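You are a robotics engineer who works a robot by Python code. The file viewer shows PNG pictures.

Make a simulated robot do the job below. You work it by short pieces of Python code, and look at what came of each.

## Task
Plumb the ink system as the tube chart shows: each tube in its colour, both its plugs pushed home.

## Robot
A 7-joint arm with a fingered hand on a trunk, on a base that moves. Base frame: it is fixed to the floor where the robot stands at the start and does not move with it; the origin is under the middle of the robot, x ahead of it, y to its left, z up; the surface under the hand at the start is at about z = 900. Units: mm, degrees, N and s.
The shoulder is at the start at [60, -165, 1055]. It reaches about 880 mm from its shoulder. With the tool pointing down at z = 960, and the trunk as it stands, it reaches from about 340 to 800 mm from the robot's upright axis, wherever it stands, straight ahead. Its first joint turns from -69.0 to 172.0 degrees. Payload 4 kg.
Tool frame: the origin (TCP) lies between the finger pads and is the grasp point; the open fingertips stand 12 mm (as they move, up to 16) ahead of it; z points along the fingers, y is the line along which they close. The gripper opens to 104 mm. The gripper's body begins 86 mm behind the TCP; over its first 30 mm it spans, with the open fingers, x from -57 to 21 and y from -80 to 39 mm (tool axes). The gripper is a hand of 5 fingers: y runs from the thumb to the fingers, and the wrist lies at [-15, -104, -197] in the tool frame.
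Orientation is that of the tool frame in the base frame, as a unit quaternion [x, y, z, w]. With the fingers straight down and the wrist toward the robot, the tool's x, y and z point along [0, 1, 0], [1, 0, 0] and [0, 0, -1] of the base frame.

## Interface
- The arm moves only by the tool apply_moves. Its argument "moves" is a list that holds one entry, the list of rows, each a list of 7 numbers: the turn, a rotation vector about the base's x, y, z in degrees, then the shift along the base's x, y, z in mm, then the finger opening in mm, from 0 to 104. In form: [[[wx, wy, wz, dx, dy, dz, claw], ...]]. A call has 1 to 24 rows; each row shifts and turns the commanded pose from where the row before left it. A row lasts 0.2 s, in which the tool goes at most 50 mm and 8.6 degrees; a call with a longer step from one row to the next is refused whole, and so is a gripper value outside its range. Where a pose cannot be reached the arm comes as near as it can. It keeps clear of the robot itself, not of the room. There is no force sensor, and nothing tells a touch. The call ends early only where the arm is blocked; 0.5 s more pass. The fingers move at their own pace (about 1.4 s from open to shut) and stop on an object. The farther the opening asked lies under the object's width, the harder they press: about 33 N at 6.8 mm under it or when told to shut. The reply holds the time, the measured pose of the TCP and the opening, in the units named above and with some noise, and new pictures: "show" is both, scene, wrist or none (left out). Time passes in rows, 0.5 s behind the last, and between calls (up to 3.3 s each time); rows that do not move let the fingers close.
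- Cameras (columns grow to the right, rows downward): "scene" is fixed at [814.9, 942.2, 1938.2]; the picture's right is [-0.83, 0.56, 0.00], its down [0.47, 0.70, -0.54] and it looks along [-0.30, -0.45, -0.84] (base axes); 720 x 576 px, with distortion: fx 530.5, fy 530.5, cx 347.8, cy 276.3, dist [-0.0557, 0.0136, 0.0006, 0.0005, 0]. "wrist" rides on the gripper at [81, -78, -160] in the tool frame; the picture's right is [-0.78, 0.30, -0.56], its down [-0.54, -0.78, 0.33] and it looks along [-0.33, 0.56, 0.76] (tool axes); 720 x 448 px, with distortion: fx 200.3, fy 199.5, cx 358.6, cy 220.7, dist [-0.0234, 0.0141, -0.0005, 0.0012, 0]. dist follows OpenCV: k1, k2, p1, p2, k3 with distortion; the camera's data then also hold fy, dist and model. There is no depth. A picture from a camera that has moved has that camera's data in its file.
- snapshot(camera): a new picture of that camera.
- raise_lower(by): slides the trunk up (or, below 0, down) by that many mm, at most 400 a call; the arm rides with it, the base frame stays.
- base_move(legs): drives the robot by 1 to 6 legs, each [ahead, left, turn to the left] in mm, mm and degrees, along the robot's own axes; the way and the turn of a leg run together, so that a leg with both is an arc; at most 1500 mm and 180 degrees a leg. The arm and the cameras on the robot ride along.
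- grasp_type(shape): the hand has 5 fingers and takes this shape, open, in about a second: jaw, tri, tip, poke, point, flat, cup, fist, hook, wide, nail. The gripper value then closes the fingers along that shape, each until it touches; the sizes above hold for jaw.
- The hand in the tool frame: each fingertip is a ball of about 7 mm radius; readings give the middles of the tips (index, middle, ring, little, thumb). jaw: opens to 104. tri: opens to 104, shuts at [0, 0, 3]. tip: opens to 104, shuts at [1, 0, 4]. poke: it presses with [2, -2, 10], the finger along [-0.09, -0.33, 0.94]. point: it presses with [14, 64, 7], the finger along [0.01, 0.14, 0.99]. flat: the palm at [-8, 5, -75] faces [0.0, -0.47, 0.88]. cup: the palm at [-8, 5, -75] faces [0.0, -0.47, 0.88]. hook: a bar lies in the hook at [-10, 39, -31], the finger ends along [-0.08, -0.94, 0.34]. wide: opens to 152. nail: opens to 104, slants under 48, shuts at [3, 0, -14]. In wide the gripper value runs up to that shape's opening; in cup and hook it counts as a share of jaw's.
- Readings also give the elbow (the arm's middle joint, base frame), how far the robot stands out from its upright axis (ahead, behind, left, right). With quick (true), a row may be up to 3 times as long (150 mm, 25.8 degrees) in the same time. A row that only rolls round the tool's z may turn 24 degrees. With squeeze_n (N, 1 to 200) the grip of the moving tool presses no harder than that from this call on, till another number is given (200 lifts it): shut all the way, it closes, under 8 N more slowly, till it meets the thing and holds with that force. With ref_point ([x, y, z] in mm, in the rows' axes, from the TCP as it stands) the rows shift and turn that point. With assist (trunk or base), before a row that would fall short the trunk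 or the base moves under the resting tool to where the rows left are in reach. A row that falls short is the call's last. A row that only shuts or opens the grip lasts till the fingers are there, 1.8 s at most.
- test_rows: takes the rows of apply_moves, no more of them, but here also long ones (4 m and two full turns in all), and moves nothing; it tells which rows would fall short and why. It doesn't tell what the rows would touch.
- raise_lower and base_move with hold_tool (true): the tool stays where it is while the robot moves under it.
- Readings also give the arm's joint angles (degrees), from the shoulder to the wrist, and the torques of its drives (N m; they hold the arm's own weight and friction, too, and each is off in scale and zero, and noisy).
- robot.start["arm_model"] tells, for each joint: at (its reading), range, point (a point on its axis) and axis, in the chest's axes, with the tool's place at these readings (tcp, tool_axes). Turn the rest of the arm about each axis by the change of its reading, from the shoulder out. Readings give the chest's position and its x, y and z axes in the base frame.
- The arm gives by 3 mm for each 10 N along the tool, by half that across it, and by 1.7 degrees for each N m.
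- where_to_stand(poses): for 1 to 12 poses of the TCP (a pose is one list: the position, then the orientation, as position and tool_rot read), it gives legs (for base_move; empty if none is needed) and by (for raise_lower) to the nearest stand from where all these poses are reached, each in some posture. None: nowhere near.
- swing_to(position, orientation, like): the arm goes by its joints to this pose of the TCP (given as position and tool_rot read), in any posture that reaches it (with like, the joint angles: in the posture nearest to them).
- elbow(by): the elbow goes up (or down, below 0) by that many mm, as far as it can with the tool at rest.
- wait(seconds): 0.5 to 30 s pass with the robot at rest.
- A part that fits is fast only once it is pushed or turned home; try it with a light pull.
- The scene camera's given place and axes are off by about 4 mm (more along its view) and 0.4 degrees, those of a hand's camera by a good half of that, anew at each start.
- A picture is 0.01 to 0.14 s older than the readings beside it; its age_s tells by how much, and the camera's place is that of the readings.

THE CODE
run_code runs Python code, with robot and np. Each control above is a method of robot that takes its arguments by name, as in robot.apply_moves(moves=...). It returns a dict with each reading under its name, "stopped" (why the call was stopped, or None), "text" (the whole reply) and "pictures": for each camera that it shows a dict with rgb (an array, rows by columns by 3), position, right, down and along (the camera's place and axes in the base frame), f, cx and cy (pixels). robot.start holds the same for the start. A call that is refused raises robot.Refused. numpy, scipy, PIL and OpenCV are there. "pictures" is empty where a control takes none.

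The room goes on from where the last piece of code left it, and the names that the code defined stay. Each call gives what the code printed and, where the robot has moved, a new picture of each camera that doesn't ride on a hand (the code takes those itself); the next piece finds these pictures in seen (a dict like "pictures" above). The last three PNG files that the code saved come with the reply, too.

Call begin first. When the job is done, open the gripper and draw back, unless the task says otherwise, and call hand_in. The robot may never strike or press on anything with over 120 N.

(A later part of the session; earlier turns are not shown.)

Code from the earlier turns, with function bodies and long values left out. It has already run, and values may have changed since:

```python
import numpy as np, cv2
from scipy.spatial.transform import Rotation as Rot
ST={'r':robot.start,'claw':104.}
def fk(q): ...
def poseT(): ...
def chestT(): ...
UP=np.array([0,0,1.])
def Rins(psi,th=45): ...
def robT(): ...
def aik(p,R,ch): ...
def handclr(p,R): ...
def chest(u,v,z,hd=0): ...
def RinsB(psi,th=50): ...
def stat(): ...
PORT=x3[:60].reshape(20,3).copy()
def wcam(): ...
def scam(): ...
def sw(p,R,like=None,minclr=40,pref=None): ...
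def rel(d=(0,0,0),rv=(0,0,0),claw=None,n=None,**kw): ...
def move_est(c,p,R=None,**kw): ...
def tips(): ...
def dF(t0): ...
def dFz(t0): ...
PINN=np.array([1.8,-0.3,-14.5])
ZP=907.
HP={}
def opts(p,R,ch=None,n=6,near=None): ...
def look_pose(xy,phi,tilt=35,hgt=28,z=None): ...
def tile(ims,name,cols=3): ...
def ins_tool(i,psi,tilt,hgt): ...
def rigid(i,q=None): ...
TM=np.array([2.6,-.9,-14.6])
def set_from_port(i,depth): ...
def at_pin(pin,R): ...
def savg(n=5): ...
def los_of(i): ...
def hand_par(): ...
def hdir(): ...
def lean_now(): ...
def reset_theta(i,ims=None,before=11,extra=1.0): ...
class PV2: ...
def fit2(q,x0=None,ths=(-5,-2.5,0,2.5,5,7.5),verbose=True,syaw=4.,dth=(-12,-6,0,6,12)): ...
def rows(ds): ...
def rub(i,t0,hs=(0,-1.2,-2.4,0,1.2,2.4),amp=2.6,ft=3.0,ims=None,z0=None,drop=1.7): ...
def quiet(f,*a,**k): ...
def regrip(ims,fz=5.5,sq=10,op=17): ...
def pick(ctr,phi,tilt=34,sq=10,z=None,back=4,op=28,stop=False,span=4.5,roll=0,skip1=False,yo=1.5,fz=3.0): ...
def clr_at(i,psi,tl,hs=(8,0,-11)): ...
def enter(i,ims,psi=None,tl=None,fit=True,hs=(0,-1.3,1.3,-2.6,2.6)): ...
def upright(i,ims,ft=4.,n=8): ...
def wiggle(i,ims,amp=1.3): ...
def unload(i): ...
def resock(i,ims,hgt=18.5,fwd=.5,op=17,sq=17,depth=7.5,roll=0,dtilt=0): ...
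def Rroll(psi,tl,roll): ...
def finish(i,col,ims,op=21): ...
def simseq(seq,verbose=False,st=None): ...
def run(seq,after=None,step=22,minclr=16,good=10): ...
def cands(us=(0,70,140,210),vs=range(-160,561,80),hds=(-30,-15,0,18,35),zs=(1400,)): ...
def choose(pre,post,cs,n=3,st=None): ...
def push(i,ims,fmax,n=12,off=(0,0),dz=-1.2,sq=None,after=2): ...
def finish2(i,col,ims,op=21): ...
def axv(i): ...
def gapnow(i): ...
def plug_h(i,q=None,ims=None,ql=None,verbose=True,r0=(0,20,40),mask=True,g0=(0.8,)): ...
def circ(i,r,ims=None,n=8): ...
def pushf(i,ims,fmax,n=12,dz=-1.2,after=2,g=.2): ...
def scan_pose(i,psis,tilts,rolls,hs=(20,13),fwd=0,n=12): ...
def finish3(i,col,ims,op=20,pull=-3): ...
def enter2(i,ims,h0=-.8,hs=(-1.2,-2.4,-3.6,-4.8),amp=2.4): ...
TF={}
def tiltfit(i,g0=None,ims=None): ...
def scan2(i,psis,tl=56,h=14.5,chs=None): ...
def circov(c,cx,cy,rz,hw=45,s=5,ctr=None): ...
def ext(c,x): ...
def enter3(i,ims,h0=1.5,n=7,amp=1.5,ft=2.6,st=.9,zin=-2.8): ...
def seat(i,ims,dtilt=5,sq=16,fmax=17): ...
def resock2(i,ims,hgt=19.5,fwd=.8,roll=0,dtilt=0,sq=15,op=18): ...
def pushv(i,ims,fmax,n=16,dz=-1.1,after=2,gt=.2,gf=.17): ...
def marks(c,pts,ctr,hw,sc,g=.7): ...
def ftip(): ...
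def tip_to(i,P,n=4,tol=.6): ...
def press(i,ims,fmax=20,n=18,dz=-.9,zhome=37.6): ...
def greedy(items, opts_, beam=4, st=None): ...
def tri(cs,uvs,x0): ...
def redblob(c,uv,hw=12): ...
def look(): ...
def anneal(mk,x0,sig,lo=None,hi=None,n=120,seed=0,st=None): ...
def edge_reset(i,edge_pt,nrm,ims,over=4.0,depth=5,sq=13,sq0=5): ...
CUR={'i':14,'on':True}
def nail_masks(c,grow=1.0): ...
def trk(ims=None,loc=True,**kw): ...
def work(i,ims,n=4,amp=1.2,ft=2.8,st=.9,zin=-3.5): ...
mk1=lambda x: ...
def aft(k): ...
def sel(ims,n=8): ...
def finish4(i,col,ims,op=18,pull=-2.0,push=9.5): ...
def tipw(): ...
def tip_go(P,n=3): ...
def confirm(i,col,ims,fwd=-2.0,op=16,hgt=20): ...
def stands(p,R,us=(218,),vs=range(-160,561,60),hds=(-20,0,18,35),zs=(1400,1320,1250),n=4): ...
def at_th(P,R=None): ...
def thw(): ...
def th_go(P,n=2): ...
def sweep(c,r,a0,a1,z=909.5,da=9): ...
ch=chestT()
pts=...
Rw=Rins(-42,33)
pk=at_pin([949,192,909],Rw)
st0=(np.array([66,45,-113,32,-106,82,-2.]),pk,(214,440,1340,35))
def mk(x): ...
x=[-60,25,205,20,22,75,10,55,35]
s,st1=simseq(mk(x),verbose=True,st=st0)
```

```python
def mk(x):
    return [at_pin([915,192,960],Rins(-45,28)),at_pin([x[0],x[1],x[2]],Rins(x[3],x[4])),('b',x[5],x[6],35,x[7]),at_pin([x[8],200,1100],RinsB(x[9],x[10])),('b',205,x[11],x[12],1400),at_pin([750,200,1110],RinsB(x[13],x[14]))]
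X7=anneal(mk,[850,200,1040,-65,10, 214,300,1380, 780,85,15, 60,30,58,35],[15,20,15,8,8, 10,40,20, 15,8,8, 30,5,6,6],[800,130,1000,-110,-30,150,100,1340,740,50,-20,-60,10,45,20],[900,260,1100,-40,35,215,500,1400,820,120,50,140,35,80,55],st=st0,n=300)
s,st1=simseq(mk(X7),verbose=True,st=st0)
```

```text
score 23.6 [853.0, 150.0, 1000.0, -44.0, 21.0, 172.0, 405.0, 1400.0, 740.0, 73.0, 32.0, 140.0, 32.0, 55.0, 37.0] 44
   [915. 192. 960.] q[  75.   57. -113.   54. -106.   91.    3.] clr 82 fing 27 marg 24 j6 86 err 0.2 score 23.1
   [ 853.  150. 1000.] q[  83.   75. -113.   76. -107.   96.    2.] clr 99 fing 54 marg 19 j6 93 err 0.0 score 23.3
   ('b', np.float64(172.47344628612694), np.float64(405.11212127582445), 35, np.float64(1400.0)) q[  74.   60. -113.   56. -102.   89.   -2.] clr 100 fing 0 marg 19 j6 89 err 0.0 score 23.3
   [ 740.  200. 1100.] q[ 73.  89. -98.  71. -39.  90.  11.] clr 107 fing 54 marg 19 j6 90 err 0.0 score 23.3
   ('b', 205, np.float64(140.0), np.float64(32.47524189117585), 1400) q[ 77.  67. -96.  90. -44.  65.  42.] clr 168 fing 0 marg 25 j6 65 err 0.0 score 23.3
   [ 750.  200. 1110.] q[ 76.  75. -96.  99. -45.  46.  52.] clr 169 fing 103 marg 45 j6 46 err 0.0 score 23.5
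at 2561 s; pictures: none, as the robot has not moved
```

```python
ST['claw']=40
seq=[at_pin([860,150,1080],RinsB(-40,10)),('b',205,140,32,1400),at_pin([750,200,1130],RinsB(15,50))]
print(simseq(seq,verbose=True)[0]); ok=run(seq)
opts(*at_pin([750,200,1130],RinsB(15,50)),n=4)
```

```text
   [ 860.  150. 1080.] q[ 46.  52. -52.  95.  46. -59.  15.] clr 140 fing 95 marg 49 j6 43 err 0.0 score 23.6
   ('b', 205, 140, 32, 1400) q[ 39.  67. -49.  98.  56. -50.  10.] clr 155 fing 0 marg 46 j6 50 err 0.0 score 23.6
   [ 750.  200. 1130.] q[ 31.  81. -55. 125.  31. -22. -18.] clr 143 fing 119 marg 19 j6 22 err 0.0 score 23.2
23.67398462291609
t 2569.3 tcp [ 761.97  202.22 1122.  ] q [ 30.  82. -54. 126.  29. -23. -16.] elb [ 557. -224. 1347.] open 41.1 clr [141. 124.] chest [ 209.  138. 1400.]
   [  90.   82. -118.  125.   12.  -19.    6.] [ 579. -218. 1389.] marg 19.0 clr 182.0
   [-47. 126.   2. 125. -45. -31.  84.] [ 627. -116. 1523.] marg 19.0 clr 182.0
   [-47. 121.   5. 125. -41. -28.  76.] [ 622. -139. 1505.] marg 19.0 clr 182.0
   [-47. 126.   2. 125. 135.  31. -96.] [ 627. -116. 1523.] marg 19.0 clr 182.0
at 2569 s; pictures: scene
```

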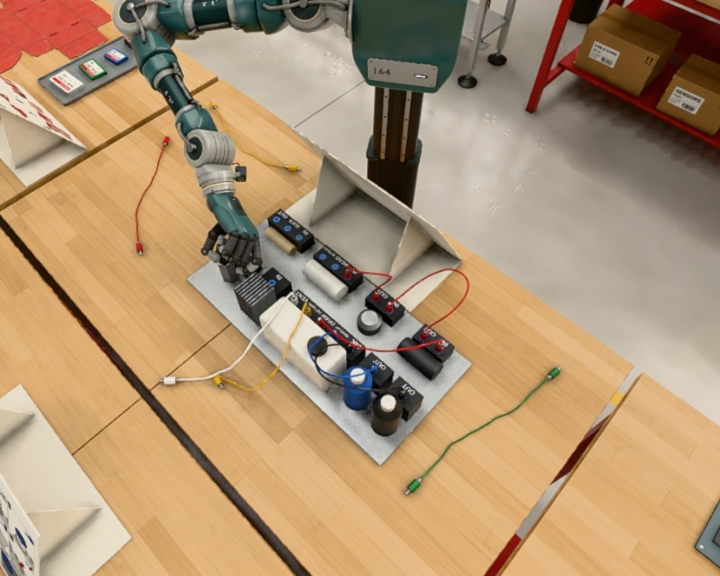

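```python
ok=sw(*at_pin([750,200,1130],RinsB(55,37)),like=np.array([70,75,-90,99,-45,46,52.]),minclr=60)
seq=[('b',205,140,32,1400),at_pin([740,200,1110],RinsB(73,32)),('b',175,405,35,1400),at_pin([853,150,1020],Rins(-44,21)),('b',214,440,35,1340),at_pin([920,192,975],Rins(-42,30)),look_pose([951,190],-42,33)]
print(simseq(seq+[pk],verbose=True)[0])
```

```text
swing to [ 72.  76. -88. 101. -49.  49.  56.] clr [141. 124.]
t 2571.7 tcp [ 754.49  207.33 1119.7 ] q [ 70.  76. -85. 102. -50.  49.  57.] elb [ 596. -192. 1363.] open 41.1 clr [173. 128.] chest [ 210.  139. 1399.]
   ('b', 205, 140, 32, 1400) q[ 70.  76. -85. 101. -49.  50.  56.] clr 174 fing 0 marg 43 j6 50 err 0.1 score 23.4
   [ 740.  200. 1110.] q[ 71.  67. -86.  90. -48.  68.  45.] clr 169 fing 110 marg 47 j6 56 err 0.0 score 23.6
   ('b', 175, 405, 35, 1400) q[ 64.  91. -88.  72. -39.  90.  12.] clr 168 fing 0 marg 25 j6 67 err 0.0 score 23.3
   [ 853.  150. 1020.] q[  69.   63.  -99.   60. -110.   95.   -2.] clr 114 fing 65 marg 15 j6 93 err 0.0 score 19.1
   ('b', 214, 440, 35, 1340) q[  75.   77.  -98.   78. -112.  102.   -0.] clr 109 fing 0 marg 13 j6 95 err 0.0 score 17.3
   [920. 192. 975.] q[  71.   60. -101.   59. -117.   95.    2.] clr 99 fing 67 marg 15 j6 95 err 0.0 score 19.8
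   [957. 203. 935.] q[  66.   47. -101.   35. -117.   87.   -3.] clr 80 fing 28 marg 23 j6 87 err 0.1 score 23.2
   [949. 192. 909.] q[  62.   46. -101.   32. -116.   84.   -3.] clr 54 fing 2 marg 30 j6 84 err 0.0 score 23.1
17.752889215362995
at 2572 s; pictures: scene
```

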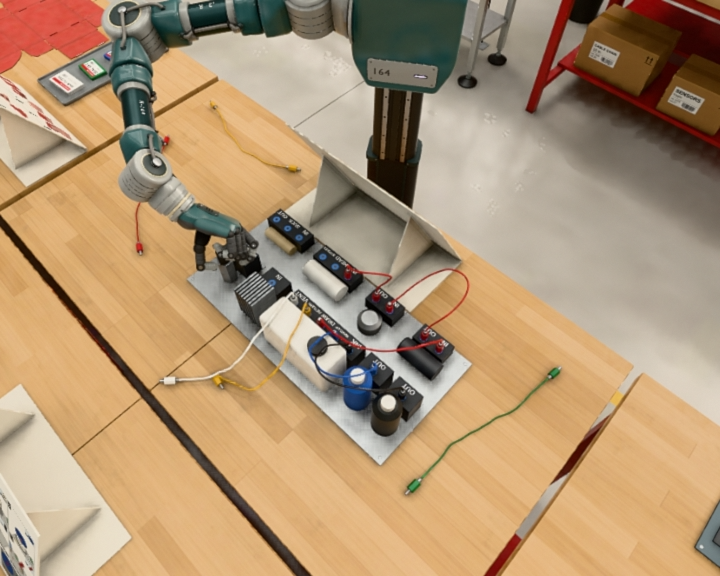

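```python
CUR.update(i=-1,col='white'); ok=run(seq[1:]); rel()
ok=ok and pick(np.array([951,190,ZP]),-42,tilt=33,roll=0,yo=0,fz=4.5,back=4.5); print(ok); stat()
```

```text
t 2591.4 tcp [960.92 198.86 923.6 ] q [  64.   48.  -94.   39. -122.   91.   -2.] elb [ 673.  264. 1238.] open 41.1 clr [83. 30.] chest [ 222.  437. 1343.]
fit1 [953.   192.51 -43.04  -6.84] 11.9
fit2 [952.57 191.33 -43.01  -3.84] 11.2
touch [ 0.9 -0.3  0.4  1.2  2.1  2.9  3.7  6.3] pin [948.49 194.24 907.26]
fit3 [951.44 193.09 -46.8   -2.4 ] 11.5 in tool [  4.78  -1.13 -12.53]
(10.3, [4.1, 10.7, -14.1], [3.3, -14.8, -16.2])
(9.2, [4.1, 10.7, -14.1], [3.5, -14.3, -14.3])
  fit2 [(73, -5.0, 69), (69, -2.5, 61), (64, 0.0, 61), (60, 2.5, 67), (55, 5.0, 73), (51, 7.5, 88)]
  grip: along 2.8 shallow 0.8 theta 66.0 yaw -0.7 off flats 18
     tip [25.52 -2.08 -3.34]
True
t 2603.2 tcp [953.59 189.2  904.5 ] q [  61.   48.  -94.   37. -121.   88.   -1.] elb [ 670.  261. 1223.] open 9.2 clr [64. 12.] chest [ 222.  436. 1344.]
at 2603 s; pictures: scene, pk.png
```

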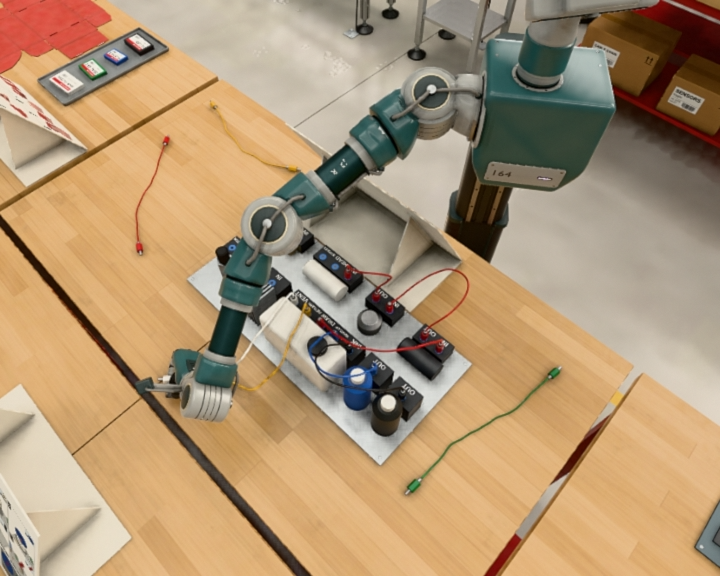

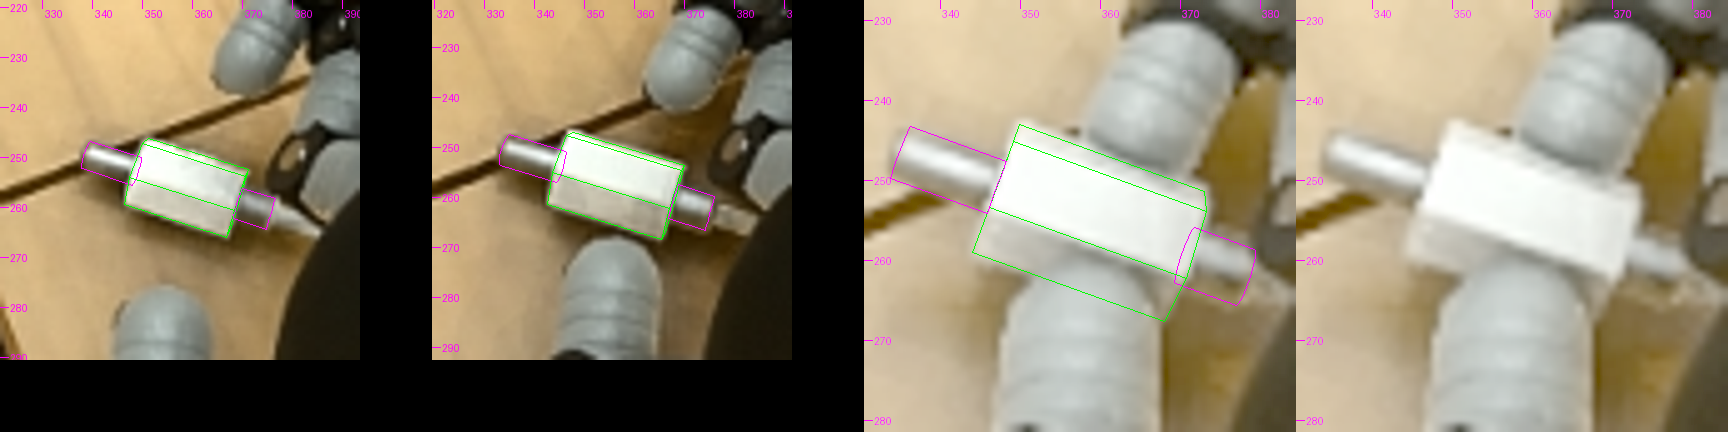

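```python
rel(claw=0,squeeze_n=13,n=2)
def mk(x):
    return [at_pin([920,190,960],Rins(-45,28)),at_pin([x[0],x[1],x[2]],Rins(x[3],x[4])),('b',x[5],x[6],35,x[7]),at_pin([x[8],180,1090],RinsB(x[9],x[10])),('b',205,x[11],x[12],1400),at_pin([780,185,1110],RinsB(x[13],x[14]))]
X7=anneal(mk,[860,160,1000,-50,18, 172,405,1400, 780,73,32, 140,32,55,37],[15,20,15,8,8, 10,40,20, 15,8,8, 30,5,6,6],[820,130,1000,-110,-30,150,100,1340,775,50,-20,-60,10,45,20],[900,260,1100,-40,35,215,500,1400,830,120,50,140,35,70,55],n=200)
seq=mk(X7); s,st1=simseq(seq,verbose=True); ims=[]
if s>14: ok=run(seq,aft,step=16); trk(ims); tile(ims,'pk.png',4)
```

```text
score 23.7 [894.0, 134.0, 1000.0, -40.0, 35.0, 168.0, 383.0, 1400.0, 791.0, 50.0, 44.0, 87.0, 34.0, 57.0, 40.0] 40
   [920. 190. 960.] q[  64.   58.  -93.   54. -118.   96.    1.] clr 86 fing 31 marg 19 j6 92 err 0.0 score 23.2
   [ 894.  134. 1000.] q[  66.   73.  -95.   74. -125.   96.    6.] clr 102 fing 73 marg 19 j6 96 err 0.1 score 23.2
   ('b', np.float64(167.9521245843961), np.float64(383.0418916529418), 35, np.float64(1400.0)) q[  63.   54.  -95.   49. -124.   90.    2.] clr 107 fing 0 marg 19 j6 90 err 0.0 score 23.3
   [ 791.  180. 1090.] q[ 38.  90. -71.  66. -16.  74.   6.] clr 117 fing 77 marg 21 j6 74 err 0.0 score 23.3
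   ('b', 205, np.float64(87.09075391464265), np.float64(33.68152148425378), 1400) q[ 52.  70. -70.  93. -49.  42.  49.] clr 145 fing 0 marg 41 j6 42 err 0.0 score 23.5
   [ 780.  185. 1110.] q[ 57.  69. -71.  91. -51.  52.  52.] clr 171 fing 113 marg 53 j6 52 err 0.0 score 23.6
t 2625.3 tcp [ 784.88  194.15 1100.2 ] q [ 56.  69. -70.  94. -52.  52.  53.] elb [ 619. -212. 1325.] open 8.0 clr [171. 114.] chest [ 210.   87. 1398.]
  fit2 [(67, -5.0, 92), (62, -2.5, 102), (58, 0.0, 105), (52, 2.5, 114), (47, 5.0, 126), (43, 7.5, 138)]
  grip: along 2.5 shallow 1.1 theta 66.7 yaw -4.7 off flats 15
     tip [25.16 -3.62 -3.53]
at 2625 s; pictures: scene, pk.png
```

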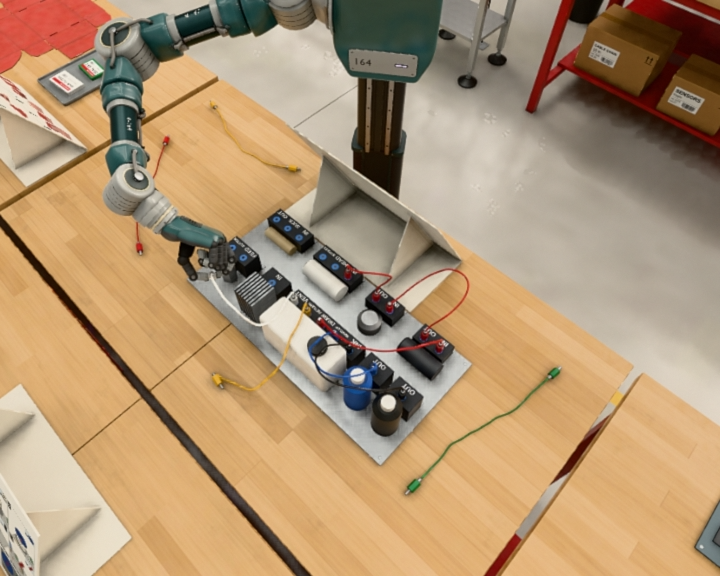

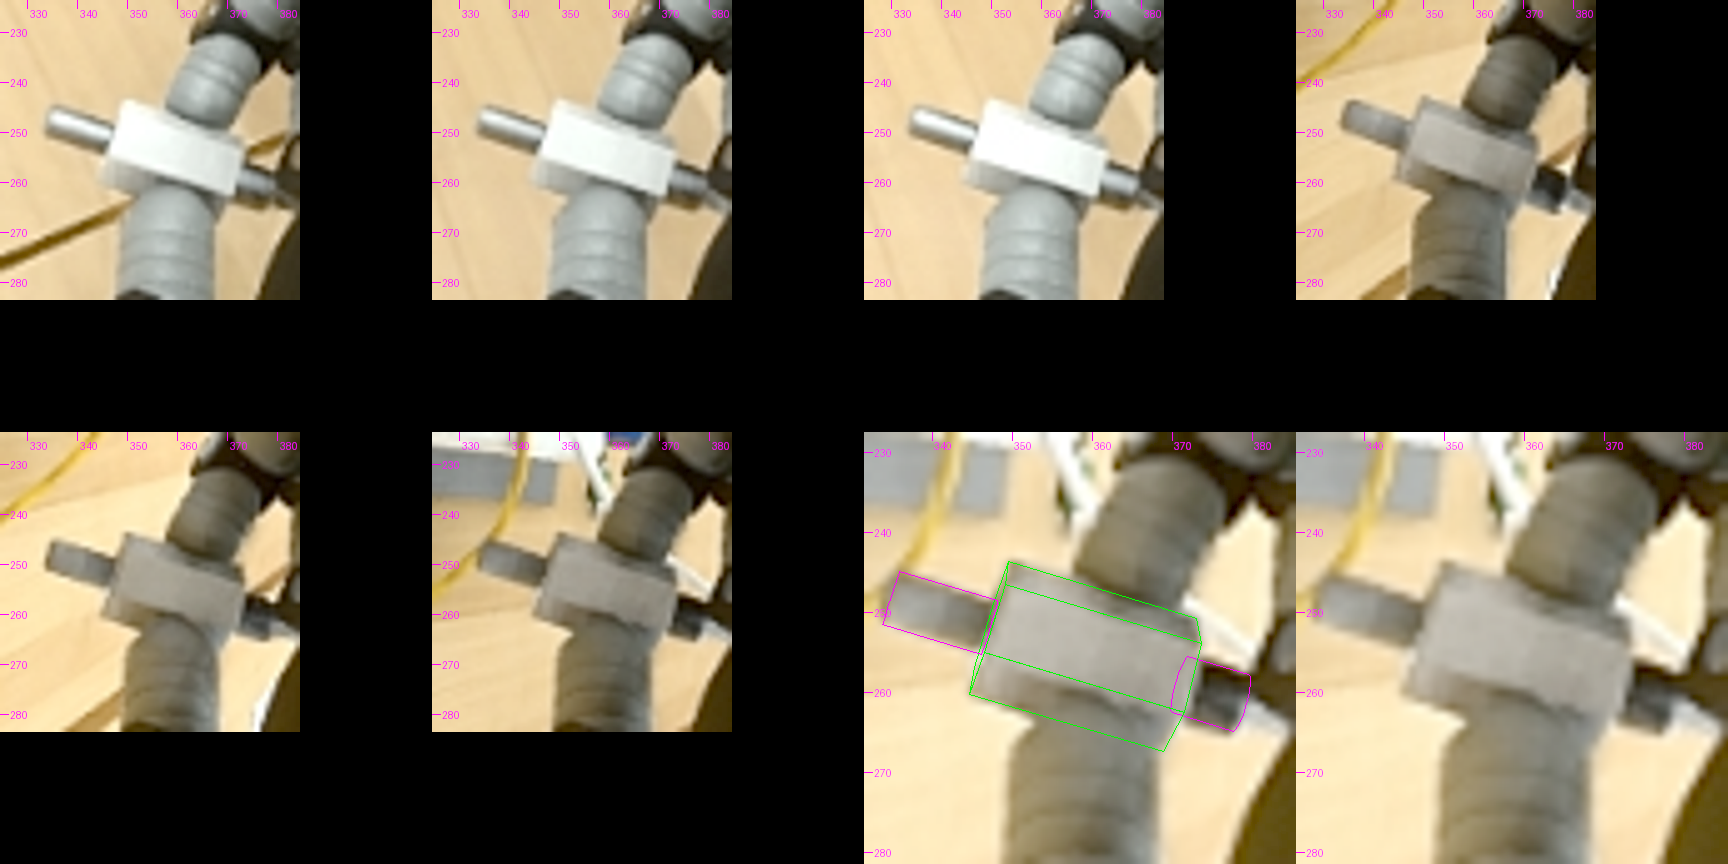

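```python
ims=[]; CUR.update(i=7,col='white')
ok=run([at_pin([780,185,1110],RinsB(42,44))],aft)
ok=ok and sw(*at_pin([775,185,1110],RinsB(14,52)),like=np.array([50,70,-75,115,10,-22,-5.]),minclr=60); print(tips()); trk(ims); tile(ims,'pk.png',3)
scan_pose(7,[5,12,19,26,33],[54,58],[0],hs=(24,15),fwd=-1,n=8)
```

```text
t 2626.5 tcp [ 789.43  192.96 1100.3 ] q [ 54.  74. -72. 103. -59.  32.  66.] elb [ 601. -233. 1340.] open 7.8 clr [152. 113.] chest [ 210.   87. 1398.]
swing to [ 43.  75. -68. 120.  18. -24.  -7.] clr [122. 109.]
refused it found no way there; nothing moved
(7.8, [3.6, 10.1, -13.7], [3.5, -14.6, -13.9])
  fit2 [(75, -5.0, 80), (71, -2.5, 79), (66, 0.0, 86), (61, 2.5, 96), (56, 5.0, 97), (51, 7.5, 108)]
  grip: along 3.1 shallow 0.8 theta 71.9 yaw -2.7 off flats 14
     tip [26.81 -3.02 -5.65]
8.1 12 58 0 [6, 6, 9, 18, 30, 26, 20, 32, 45, 43, 63, 49, 8, 26, 27, 42, 43] 30.0 49.0
8.0 12 54 0 [6, 6, 10, 19, 31, 25, 19, 30, 44, 41, 61, 51, 8, 27, 29, 45, 45] 43.0 53.0
5.7 5 54 0 [6, 6, 10, 19, 30, 21, 18, 28, 42, 41, 60, 50, 11, 27, 28, 45, 46] 43.0 34.0
4.9 5 58 0 [6, 6, 10, 17, 28, 22, 19, 30, 44, 43, 62, 49, 10, 25, 26, 42, 44] 31.0 29.0
4.3 19 58 0 [6, 6, 9, 20, 31, 27, 21, 34, 47, 43, 64, 50, 4, 25, 28, 39, 43] 30.0 71.0
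4.0 19 54 0 [6, 6, 9, 21, 33, 28, 20, 33, 45, 41, 62, 51, 4, 24, 30, 42, 45] 43.0 75.0
0.3 26 58 0 [6, 4, 9, 22, 32, 27, 22, 37, 48, 43, 65, 50, 0, 21, 27, 36, 42] 30.0 94.0
0.0 26 54 0 [6, 4, 9, 23, 34, 28, 21, 35, 46, 42, 63, 52, 0, 20, 26, 40, 44] 43.0 98.0
at 2626 s; pictures: scene, pk.png
```

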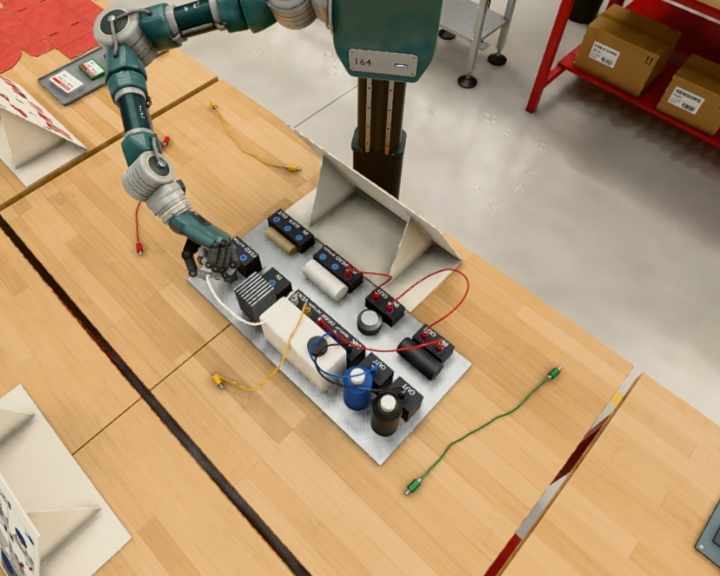

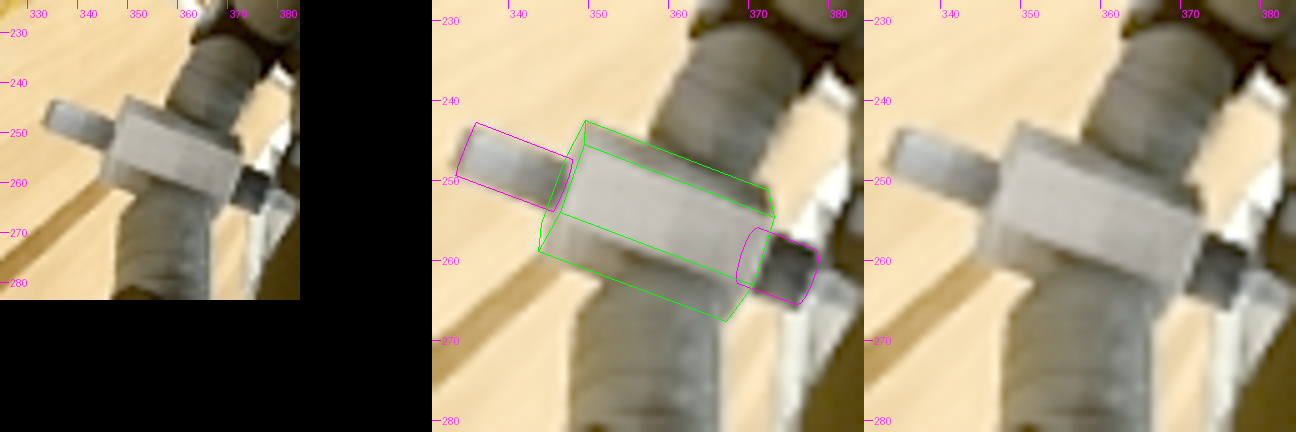

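```python
q0=np.array(ST['r']['joint angles'])
for P,ps,tl in (([775,185,1120],5,56),([760,190,1130],8,45),([780,185,1120],0,45),([750,200,1130],15,50)):
    p,R=at_pin(P,RinsB(ps,tl)); Q,E=aik(p,R,chestT()); Q=Q[Q[:,5]<0]; k=np.argmin(np.abs(Q-q0)@[1,1,1,1,.5,.5,.5]); print(P,ps,tl,Q[k].round())
    ok=sw(p,R,like=Q[k],minclr=60)
    if ok: break
print(tips())
```

```text
[775, 185, 1120] 5 56 [ 46.  74. -72. 124.   1. -38.  10.]
swing to [ 46.  74. -72. 124.   1. -38.  10.] clr [123. 113.]
refused it found no way there; nothing moved
[760, 190, 1130] 8 45 [ 53.  75. -73. 124.  28. -35.  -5.]
swing to [ 53.  75. -73. 124.  28. -35.  -5.] clr [140. 113.]
refused it found no way there; nothing moved
[780, 185, 1120] 0 45 [ 57.  73. -79. 122.  21. -40.   7.]
swing to [ 57.  73. -79. 122.  21. -40.   7.] clr [138. 113.]
refused it found no way there; nothing moved
[750, 200, 1130] 15 50 [ 55.  76. -78. 125.  22. -29.  -6.]
swing to [ 55.  76. -78. 125.  22. -29.  -6.] clr [136. 113.]
refused it found no way there; nothing moved
(7.8, [3.6, 10.1, -13.7], [3.5, -14.6, -13.9])
at 2626 s; pictures: scene
```

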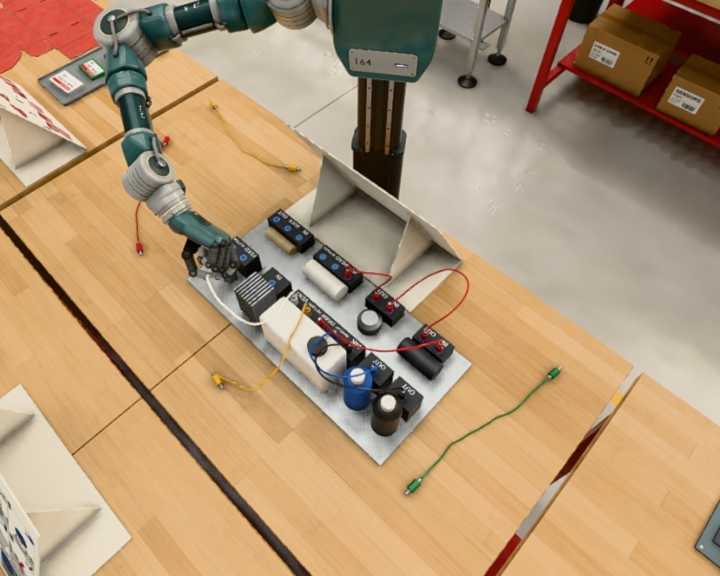

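```python
def fkw(q):
    c,Rc=chestT(); p,R,_,_=fk(q); return c+Rc@p,Rc@R
def cross_step(d6,d5=0,n=1):
    q=np.array(ST['r']['joint angles'],float); p0,R0=fkw(q); pin0=p0+R0@PINN; q1=q.copy(); q1[5]+=d6; q1[4]+=d5; q1[6]-=d5
    for it in range(4):
        p,R=fkw(q1); e=pin0-(p+R@PINN); J=np.array([((lambda pr:pr[0]+pr[1]@PINN)(fkw(q1+np.eye(7)[j]*.5))-(p+R@PINN))/.5 for j in range(4)]).T
        q1[:4]+=np.linalg.pinv(J)@e
    p,R=fkw(q1); rel(p-p0,Rot.from_matrix(R@R0.T).as_rotvec(degrees=True),n=n); print(q1.round(),'->',np.round(ST['r']['joint angles']),ST['r']['opening'],ST['r'].get('stopped'))
print(fkw(ST['r']['joint angles'])[0],poseT()[0])
for k in range(3):
    if ST['r']['joint angles'][5]>14: cross_step(-max(4,min(10,ST['r']['joint angles'][5]-11)),n=2)
cross_step(-26,n=4); stat(); p,R=poseT(); print(R[:,2].round(2),np.degrees(np.arctan2(R[1,2],R[0,2])),np.degrees(np.arccos(-R[2,2])),R[2,1])
```

```text
[ 786.43  193.18 1100.89] [ 789.43  192.96 1100.3 ]
[ 52.  76. -73. 107. -59.  22.  66.] -> [ 51.  76. -72. 107. -60.  22.  67.] 7.8 None
[ 49.  78. -74. 110. -60.  12.  67.] -> [ 48.  78. -73. 110. -60.  12.  67.] 7.8 None
[ 44.  78. -77. 115. -60. -14.  67.] -> [ 38.  77. -70. 115. -59. -13.  64.] 8.1 None
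t 2630.5 tcp [ 791.97  190.05 1104.1 ] q [ 38.  77. -70. 115. -59. -13.  64.] elb [ 580. -255. 1332.] open 8.1 clr [ 90. 115.] chest [ 210.   86. 1398.]
[ 0.79  0.38 -0.48] 25.7123881616913 61.56390712725503 0.18152350081037277
at 2631 s; pictures: scene
```

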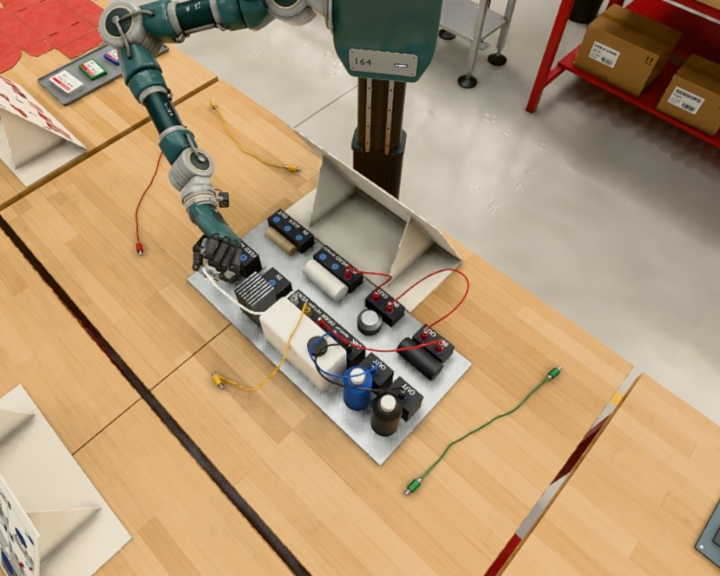

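```python
R7=RinsB(14,57)
pre=[at_pin([780,185,1110],RinsB(12,58))]; post=[at_pin([700,197,1070],R7),at_pin([665,197,1030],R7),at_pin([665,197,978],RinsB(14,60))]
b=choose(pre,post,cands(us=(180,208),vs=(-80,-40,0,40,86),hds=(8,16,25,33)),n=5); print(simseq(pre+[b]+post,verbose=True)[0]); ims=[]
ok=run(pre+[b]+post[:2],aft,step=16); trk(ims); print(rigid(7),lean_now()); tile(ims,'pk.png',4)
```

```text
pre 23.7 [(14.8, (180, -80, 25, 1400)), (14.8, (180, -40, 16, 1400)), (14.8, (180, 0, 8, 1400)), (14.8, (208, -80, 25, 1400)), (14.8, (208, -80, 16, 1400))]
   [ 780.  185. 1110.] q[ 61.  75. -92. 120. -10. -26.  19.] clr 102 fing 109 marg 24 j6 18 err 0.0 score 23.2
   ('b', 180, -80, 25, 1400) q[ 72.  36. -96.  95.   6. -33.   9.] clr 115 fing 0 marg 24 j6 26 err 0.0 score 23.3
   [ 700.  197. 1070.] q[ 64.  33. -95. 103.  -3. -42.  13.] clr 95 fing 67 marg 41 j6 36 err 0.0 score 23.5
   [ 665.  197. 1030.] q[ 57.  31. -95. 102. -11. -44.  16.] clr 61 fing 32 marg 41 j6 43 err 0.0 score 23.3
   [665. 197. 978.] q[ 49.  29. -94.  94. -24. -41.  21.] clr 29 fing 3 marg 45 j6 41 err 0.0 score 14.4
14.805563551557741
t 2641.3 tcp [ 678.    201.08 1024.2 ] q [ 57.  32. -95. 104. -11. -46.  15.] elb [ 599. -242. 1230.] open 8.0 clr [58. 34.] chest [ 184.  -79. 1398.]
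  fit2 [(74, -5.0, 112), (69, -2.5, 114), (63, 0.0, 125), (57, 2.5, 126), (53, 5.0, 125), (47, 7.5, 125)]
  grip: along 2.6 shallow -0.0 theta 70.5 yaw -3.2 off flats 12
     tip [26.34 -3.28 -6.04]
[-5.8  -3.54 40.78] 13.528087296259564
at 2641 s; pictures: scene, pk.png
```

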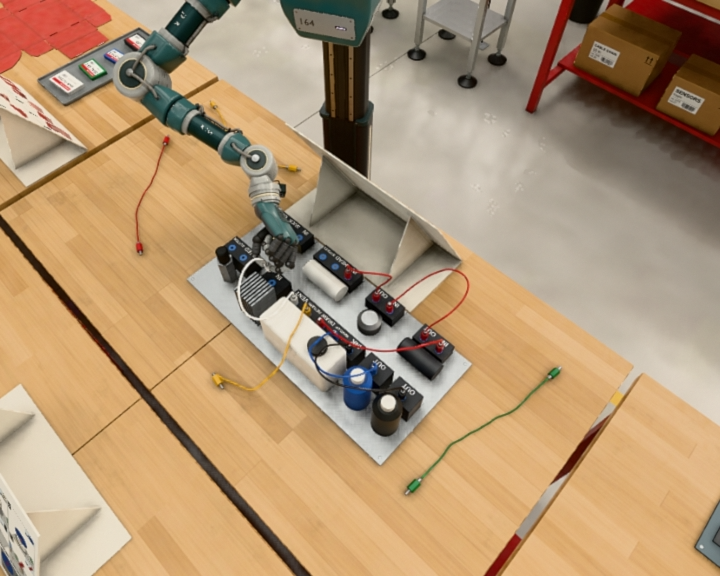

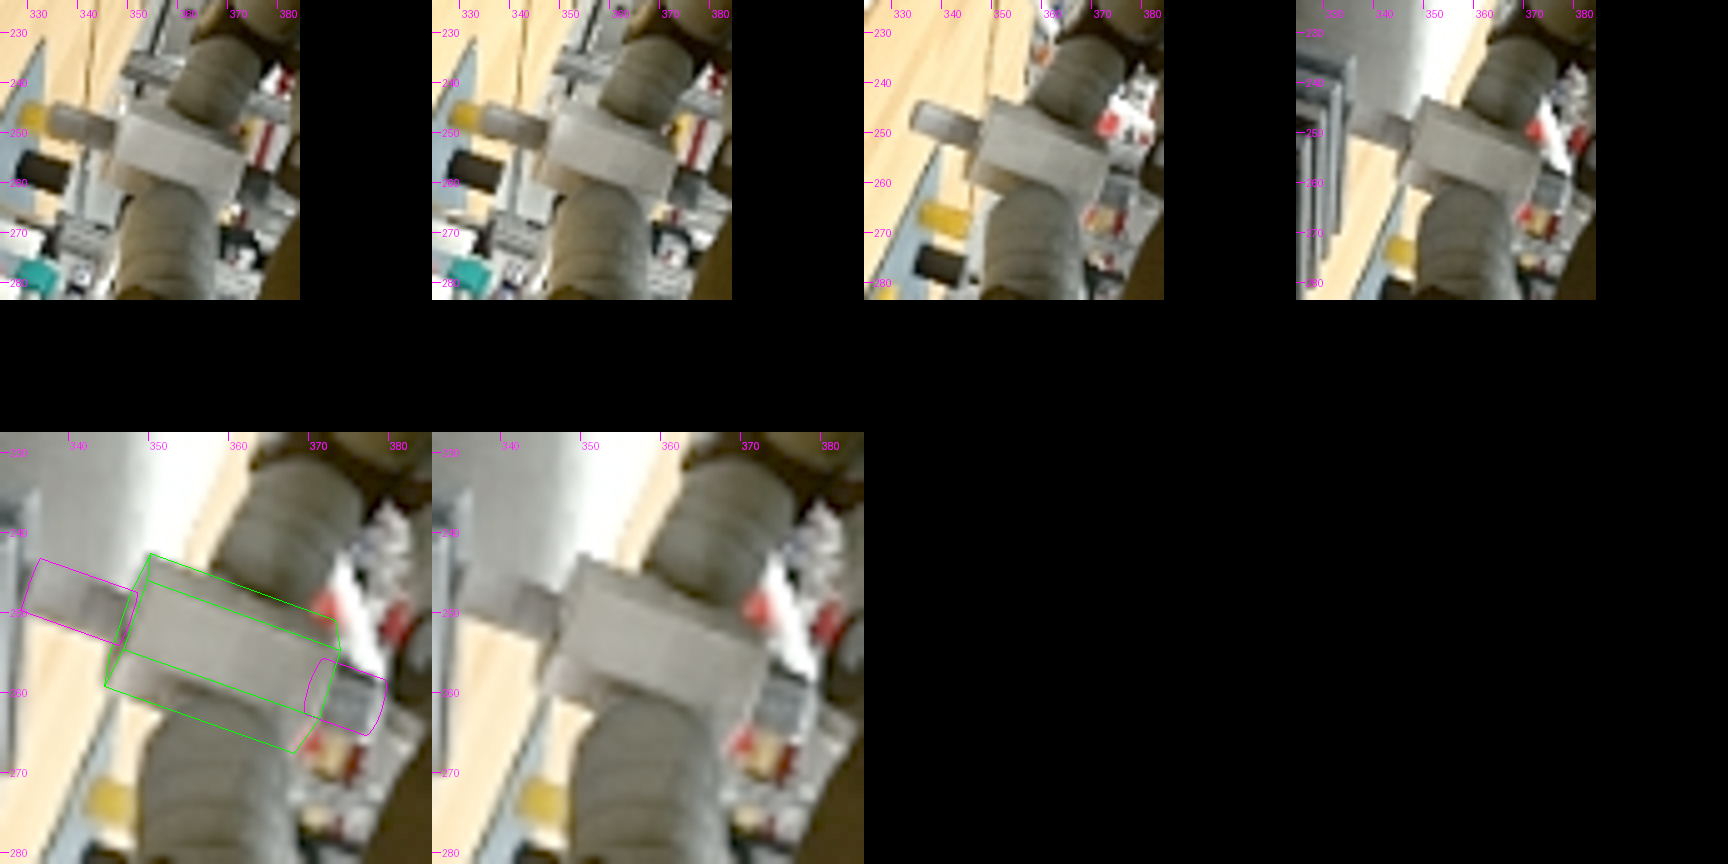

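```python
ims=[]
p,R=ins_tool(7,11,60,14); print(simseq([(p,R)],verbose=True)[0]); move_est(wcam(),p+[-1,0,0],R); rel(); trk(ims); print(rigid(7),lean_now(),tips(),'pin',HP['p']+HP['R']@TM-PORT[7])
ok=enter3(7,ims,h0=0.5,n=5); print(ok,tips(),dF(HP['t0']).round(1)); x,e=tiltfit(7,8.5,ims); print(x.round(1),e); tile(ims,'pk.png',4)
```

```text
[ 668.  201. 1005.] q[ 52.  28. -94.  98. -19. -47.  18.] clr 50 fing 8 marg 46 j6 47 err 0.0 score 23.2
23.714498164809324
  fit2 [(74, -5.0, 82), (70, -2.5, 85), (66, 0.0, 94), (60, 2.5, 106), (55, 5.0, 111), (49, 7.5, 121)]
  grip: along 2.9 shallow 0.6 theta 72.3 yaw -3.8 off flats 10
     tip [26.7  -3.52 -6.11]
[-0.24  1.32 13.32] 12.328756470559693 (8.0, [3.6, 10.1, -13.7], [1.7, -14.3, -15.2]) pin [ 3.87  4.79 38.44]
   [ 0.31 -0.51  6.25] lean 12.3
  peck: contact los 0.3 perp 1.7 z -1.3 | end z -2.2 F 2.6
  h -0.1 y 0.9 z -1.7 F 3.4
  h -0.2 y 0.8 z -1.6 F 2.7
  h -0.5 y -1.9 z -1.2 F 3.1
  h -0.7 y -1.6 z -1.6 F 3.3
  h -1.4 y -0.9 z -2.0 F 1.9
False (6.8, [3.8, 9.1, -14.4], [3.2, -14.2, -14.6]) [3.1 1.8 0.4]
[ 8.9  0.1 10.8 67.  -0.3] 94.64536938944198
at 2656 s; pictures: scene, pk.png
```

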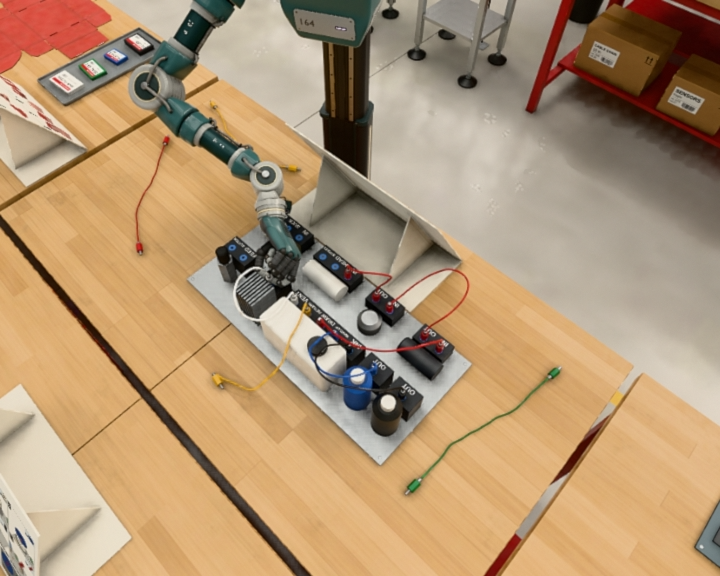

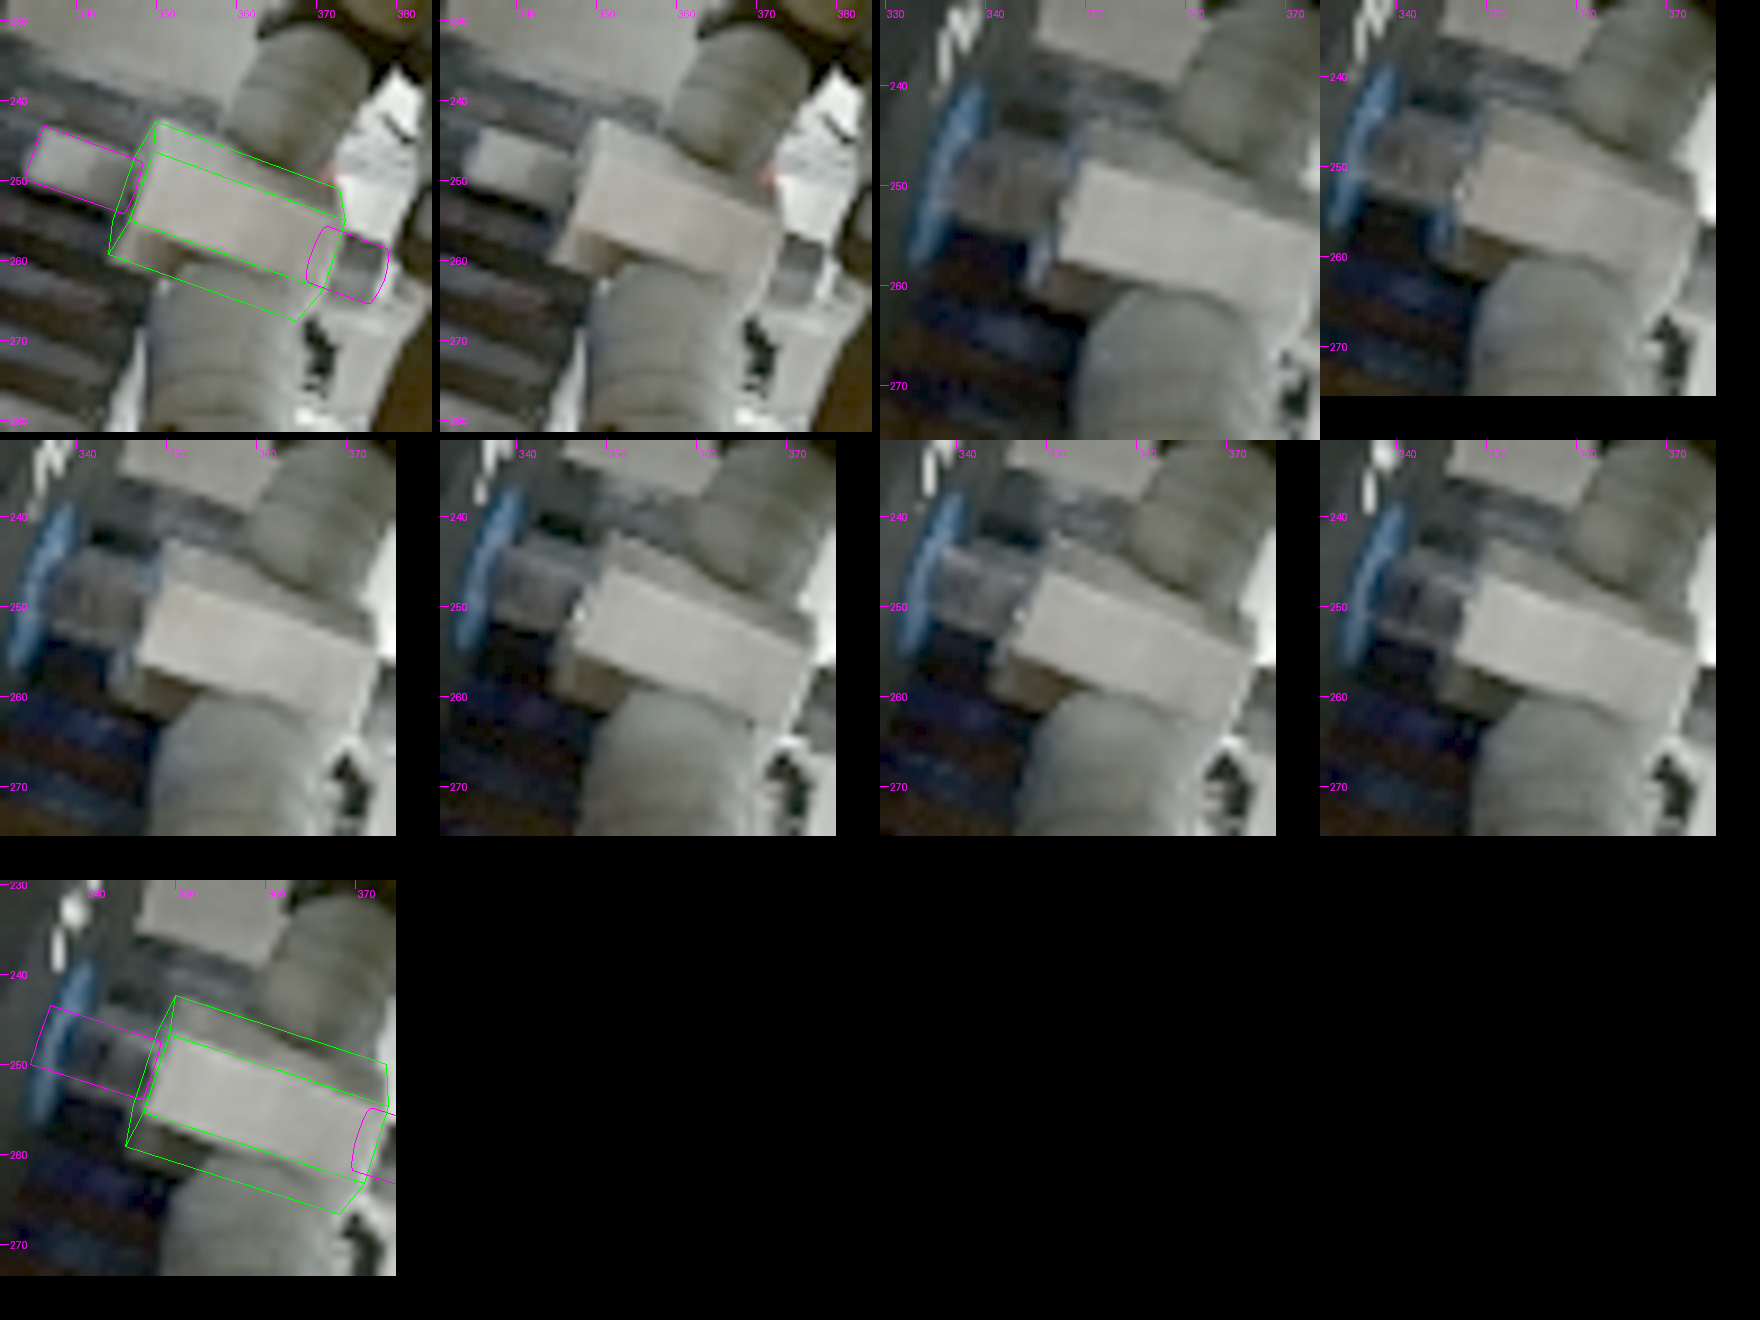

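```python
def work2(i,ims,n=5,amp=1.0,ft=3.0,gin=7.3):
    t0=HP['t0']; l=los_of(i)*[1,1,0]; l/=np.linalg.norm(l); pe=np.cross(UP,l); x=TF[i]; f=dFz(t0)
    for k in range(n):
        e=-np.clip(x[2]*.15,-1.1,1.1)*l-np.clip(x[1]*.2,-.8,.8)*pe; dz=np.clip((f-ft)*.6,-1.2,1.2)
        rows([e*.5+dz*UP,pe*amp,e*.5,-pe*amp,-pe*amp,0*pe,pe*amp]); d=rigid(i); f=dFz(t0); x,er=tiltfit(i,ims=ims)
        print('  z %.1f F %.1f'%(d[2],f),dF(t0).round(1),x.round(1),ST['r']['opening'])
        if x[0]<gin or (abs(x[2])<3 and abs(x[1])<3): return True
    return False
ims=[]; ok=work2(7,ims); print(ok)
if ok:
    set_from_port(7,11-TF[7][0]); g=seat(7,ims,dtilt=0,sq=15); print(g,tips())
tile(sel(ims,12),'pk.png',4)
```

```text
z -2.5 F 3.5 [4.6 2.9 1.1] [ 8.6 -0.8  6.6 62.1 -0.4] 8.3
  z -2.7 F 1.0 [ 5.   3.2 -1.6] [ 8.1  0.4  6.  61.8 -0.4] 8.1
  z -3.0 F 3.8 [3.  2.8 1.9] [ 8.2 -0.4  3.7 65.4 -0.1] 8.0
  z -3.0 F 2.6 [ 4.2  4.1 -0.2] [ 8.2 -0.   4.9 63.6 -0.3] 7.9
  z -3.4 F 2.9 [4.6 3.6 0.3] [ 7.5  0.8  1.4 63.  -0.1] 7.9
True
  F 4.2 z -3.5 [ 7.6  0.8  0.9 63.  -0.1] 0.0
  F 4.4 z -4.8 [ 6.4  1.9  0.3 60.6 -0.1] 0.1
  F 4.2 z -5.0 [ 6.2  1.1  2.8 61.   0. ] -0.4
  F 6.1 z -5.3 [ 6.   0.8  1.  62.2 -0.1] -0.0
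  F 6.1 z -5.4 [ 6.   0.8  0.7 62.  -0.1] -0.4
  F 6.9 z -5.6 [ 5.8  0.2  0.9 62.7 -0. ] -0.3
  F 8.2 z -5.8 gap 5.6 tilt -0.7 1.2 e 85 [3.5 3.6 5.8] op 8.0 ix 3.6 th 2.4
  F 7.7 z -6.7 gap 4.9 tilt 1.2 5.9 e 71 [3.  1.5 6.3] op 8.0 ix 3.6 th 1.9
  F 8.9 z -7.2 gap 4.9 tilt 0.4 5.7 e 82 [3.  1.9 7.4] op 8.1 ix 3.6 th 1.9
  F 9.4 z -7.7 gap 5.0 tilt 0.7 5.5 e 84 [2.6 1.8 8. ] op 8.3 ix 3.6 th 1.9
  F 11.1 z -8.0 gap 4.9 tilt 1.6 4.7 e 83 [ 1.4  0.7 10.5] op 8.4 ix 3.5 th 2.0
  F 12.8 z -8.8 gap 5.6 tilt 1.0 -0.7 e 83 [ 2.3  1.9 11.4] op 8.5 ix 3.4 th 0.9
  F 13.6 z -9.0 gap 5.5 tilt 0.9 0.1 e 87 [ 1.2  0.1 13.3] op 8.5 ix 3.5 th 1.3
  F 14.9 z -9.5 gap 5.3 tilt 0.5 -0.8 e 78 [ 1.8  1.2 14. ] op 8.5 ix 3.5 th 1.1
  F 14.4 z -10.4 gap 5.1 tilt 0.9 0.1 e 78 [ 0.2 -1.5 15.1] op 8.8 ix 3.5 th 1.1
  F 15.7 z -10.5 gap 5.0 tilt 1.5 0.2 e 88 [ 2.1  1.4 14.5] op 8.8 ix 3.5 th 1.1
  F 16.9 z -11.7 gap 4.9 tilt 2.6 0.3 e 78 [ 1.1 -1.  17.2] op 9.0 ix 3.5 th 1.1
  F 17.3 z -12.6 gap 4.3 tilt 2.1 2.0 e 68 [ 0.9  0.8 16.8] op 9.0 ix 3.2 th 0.2
4.2720607125643575 (9.0, [3.2, 10.2, -13.4], [0.2, -12.6, -17.6])
at 2674 s; pictures: scene, pk.png
```

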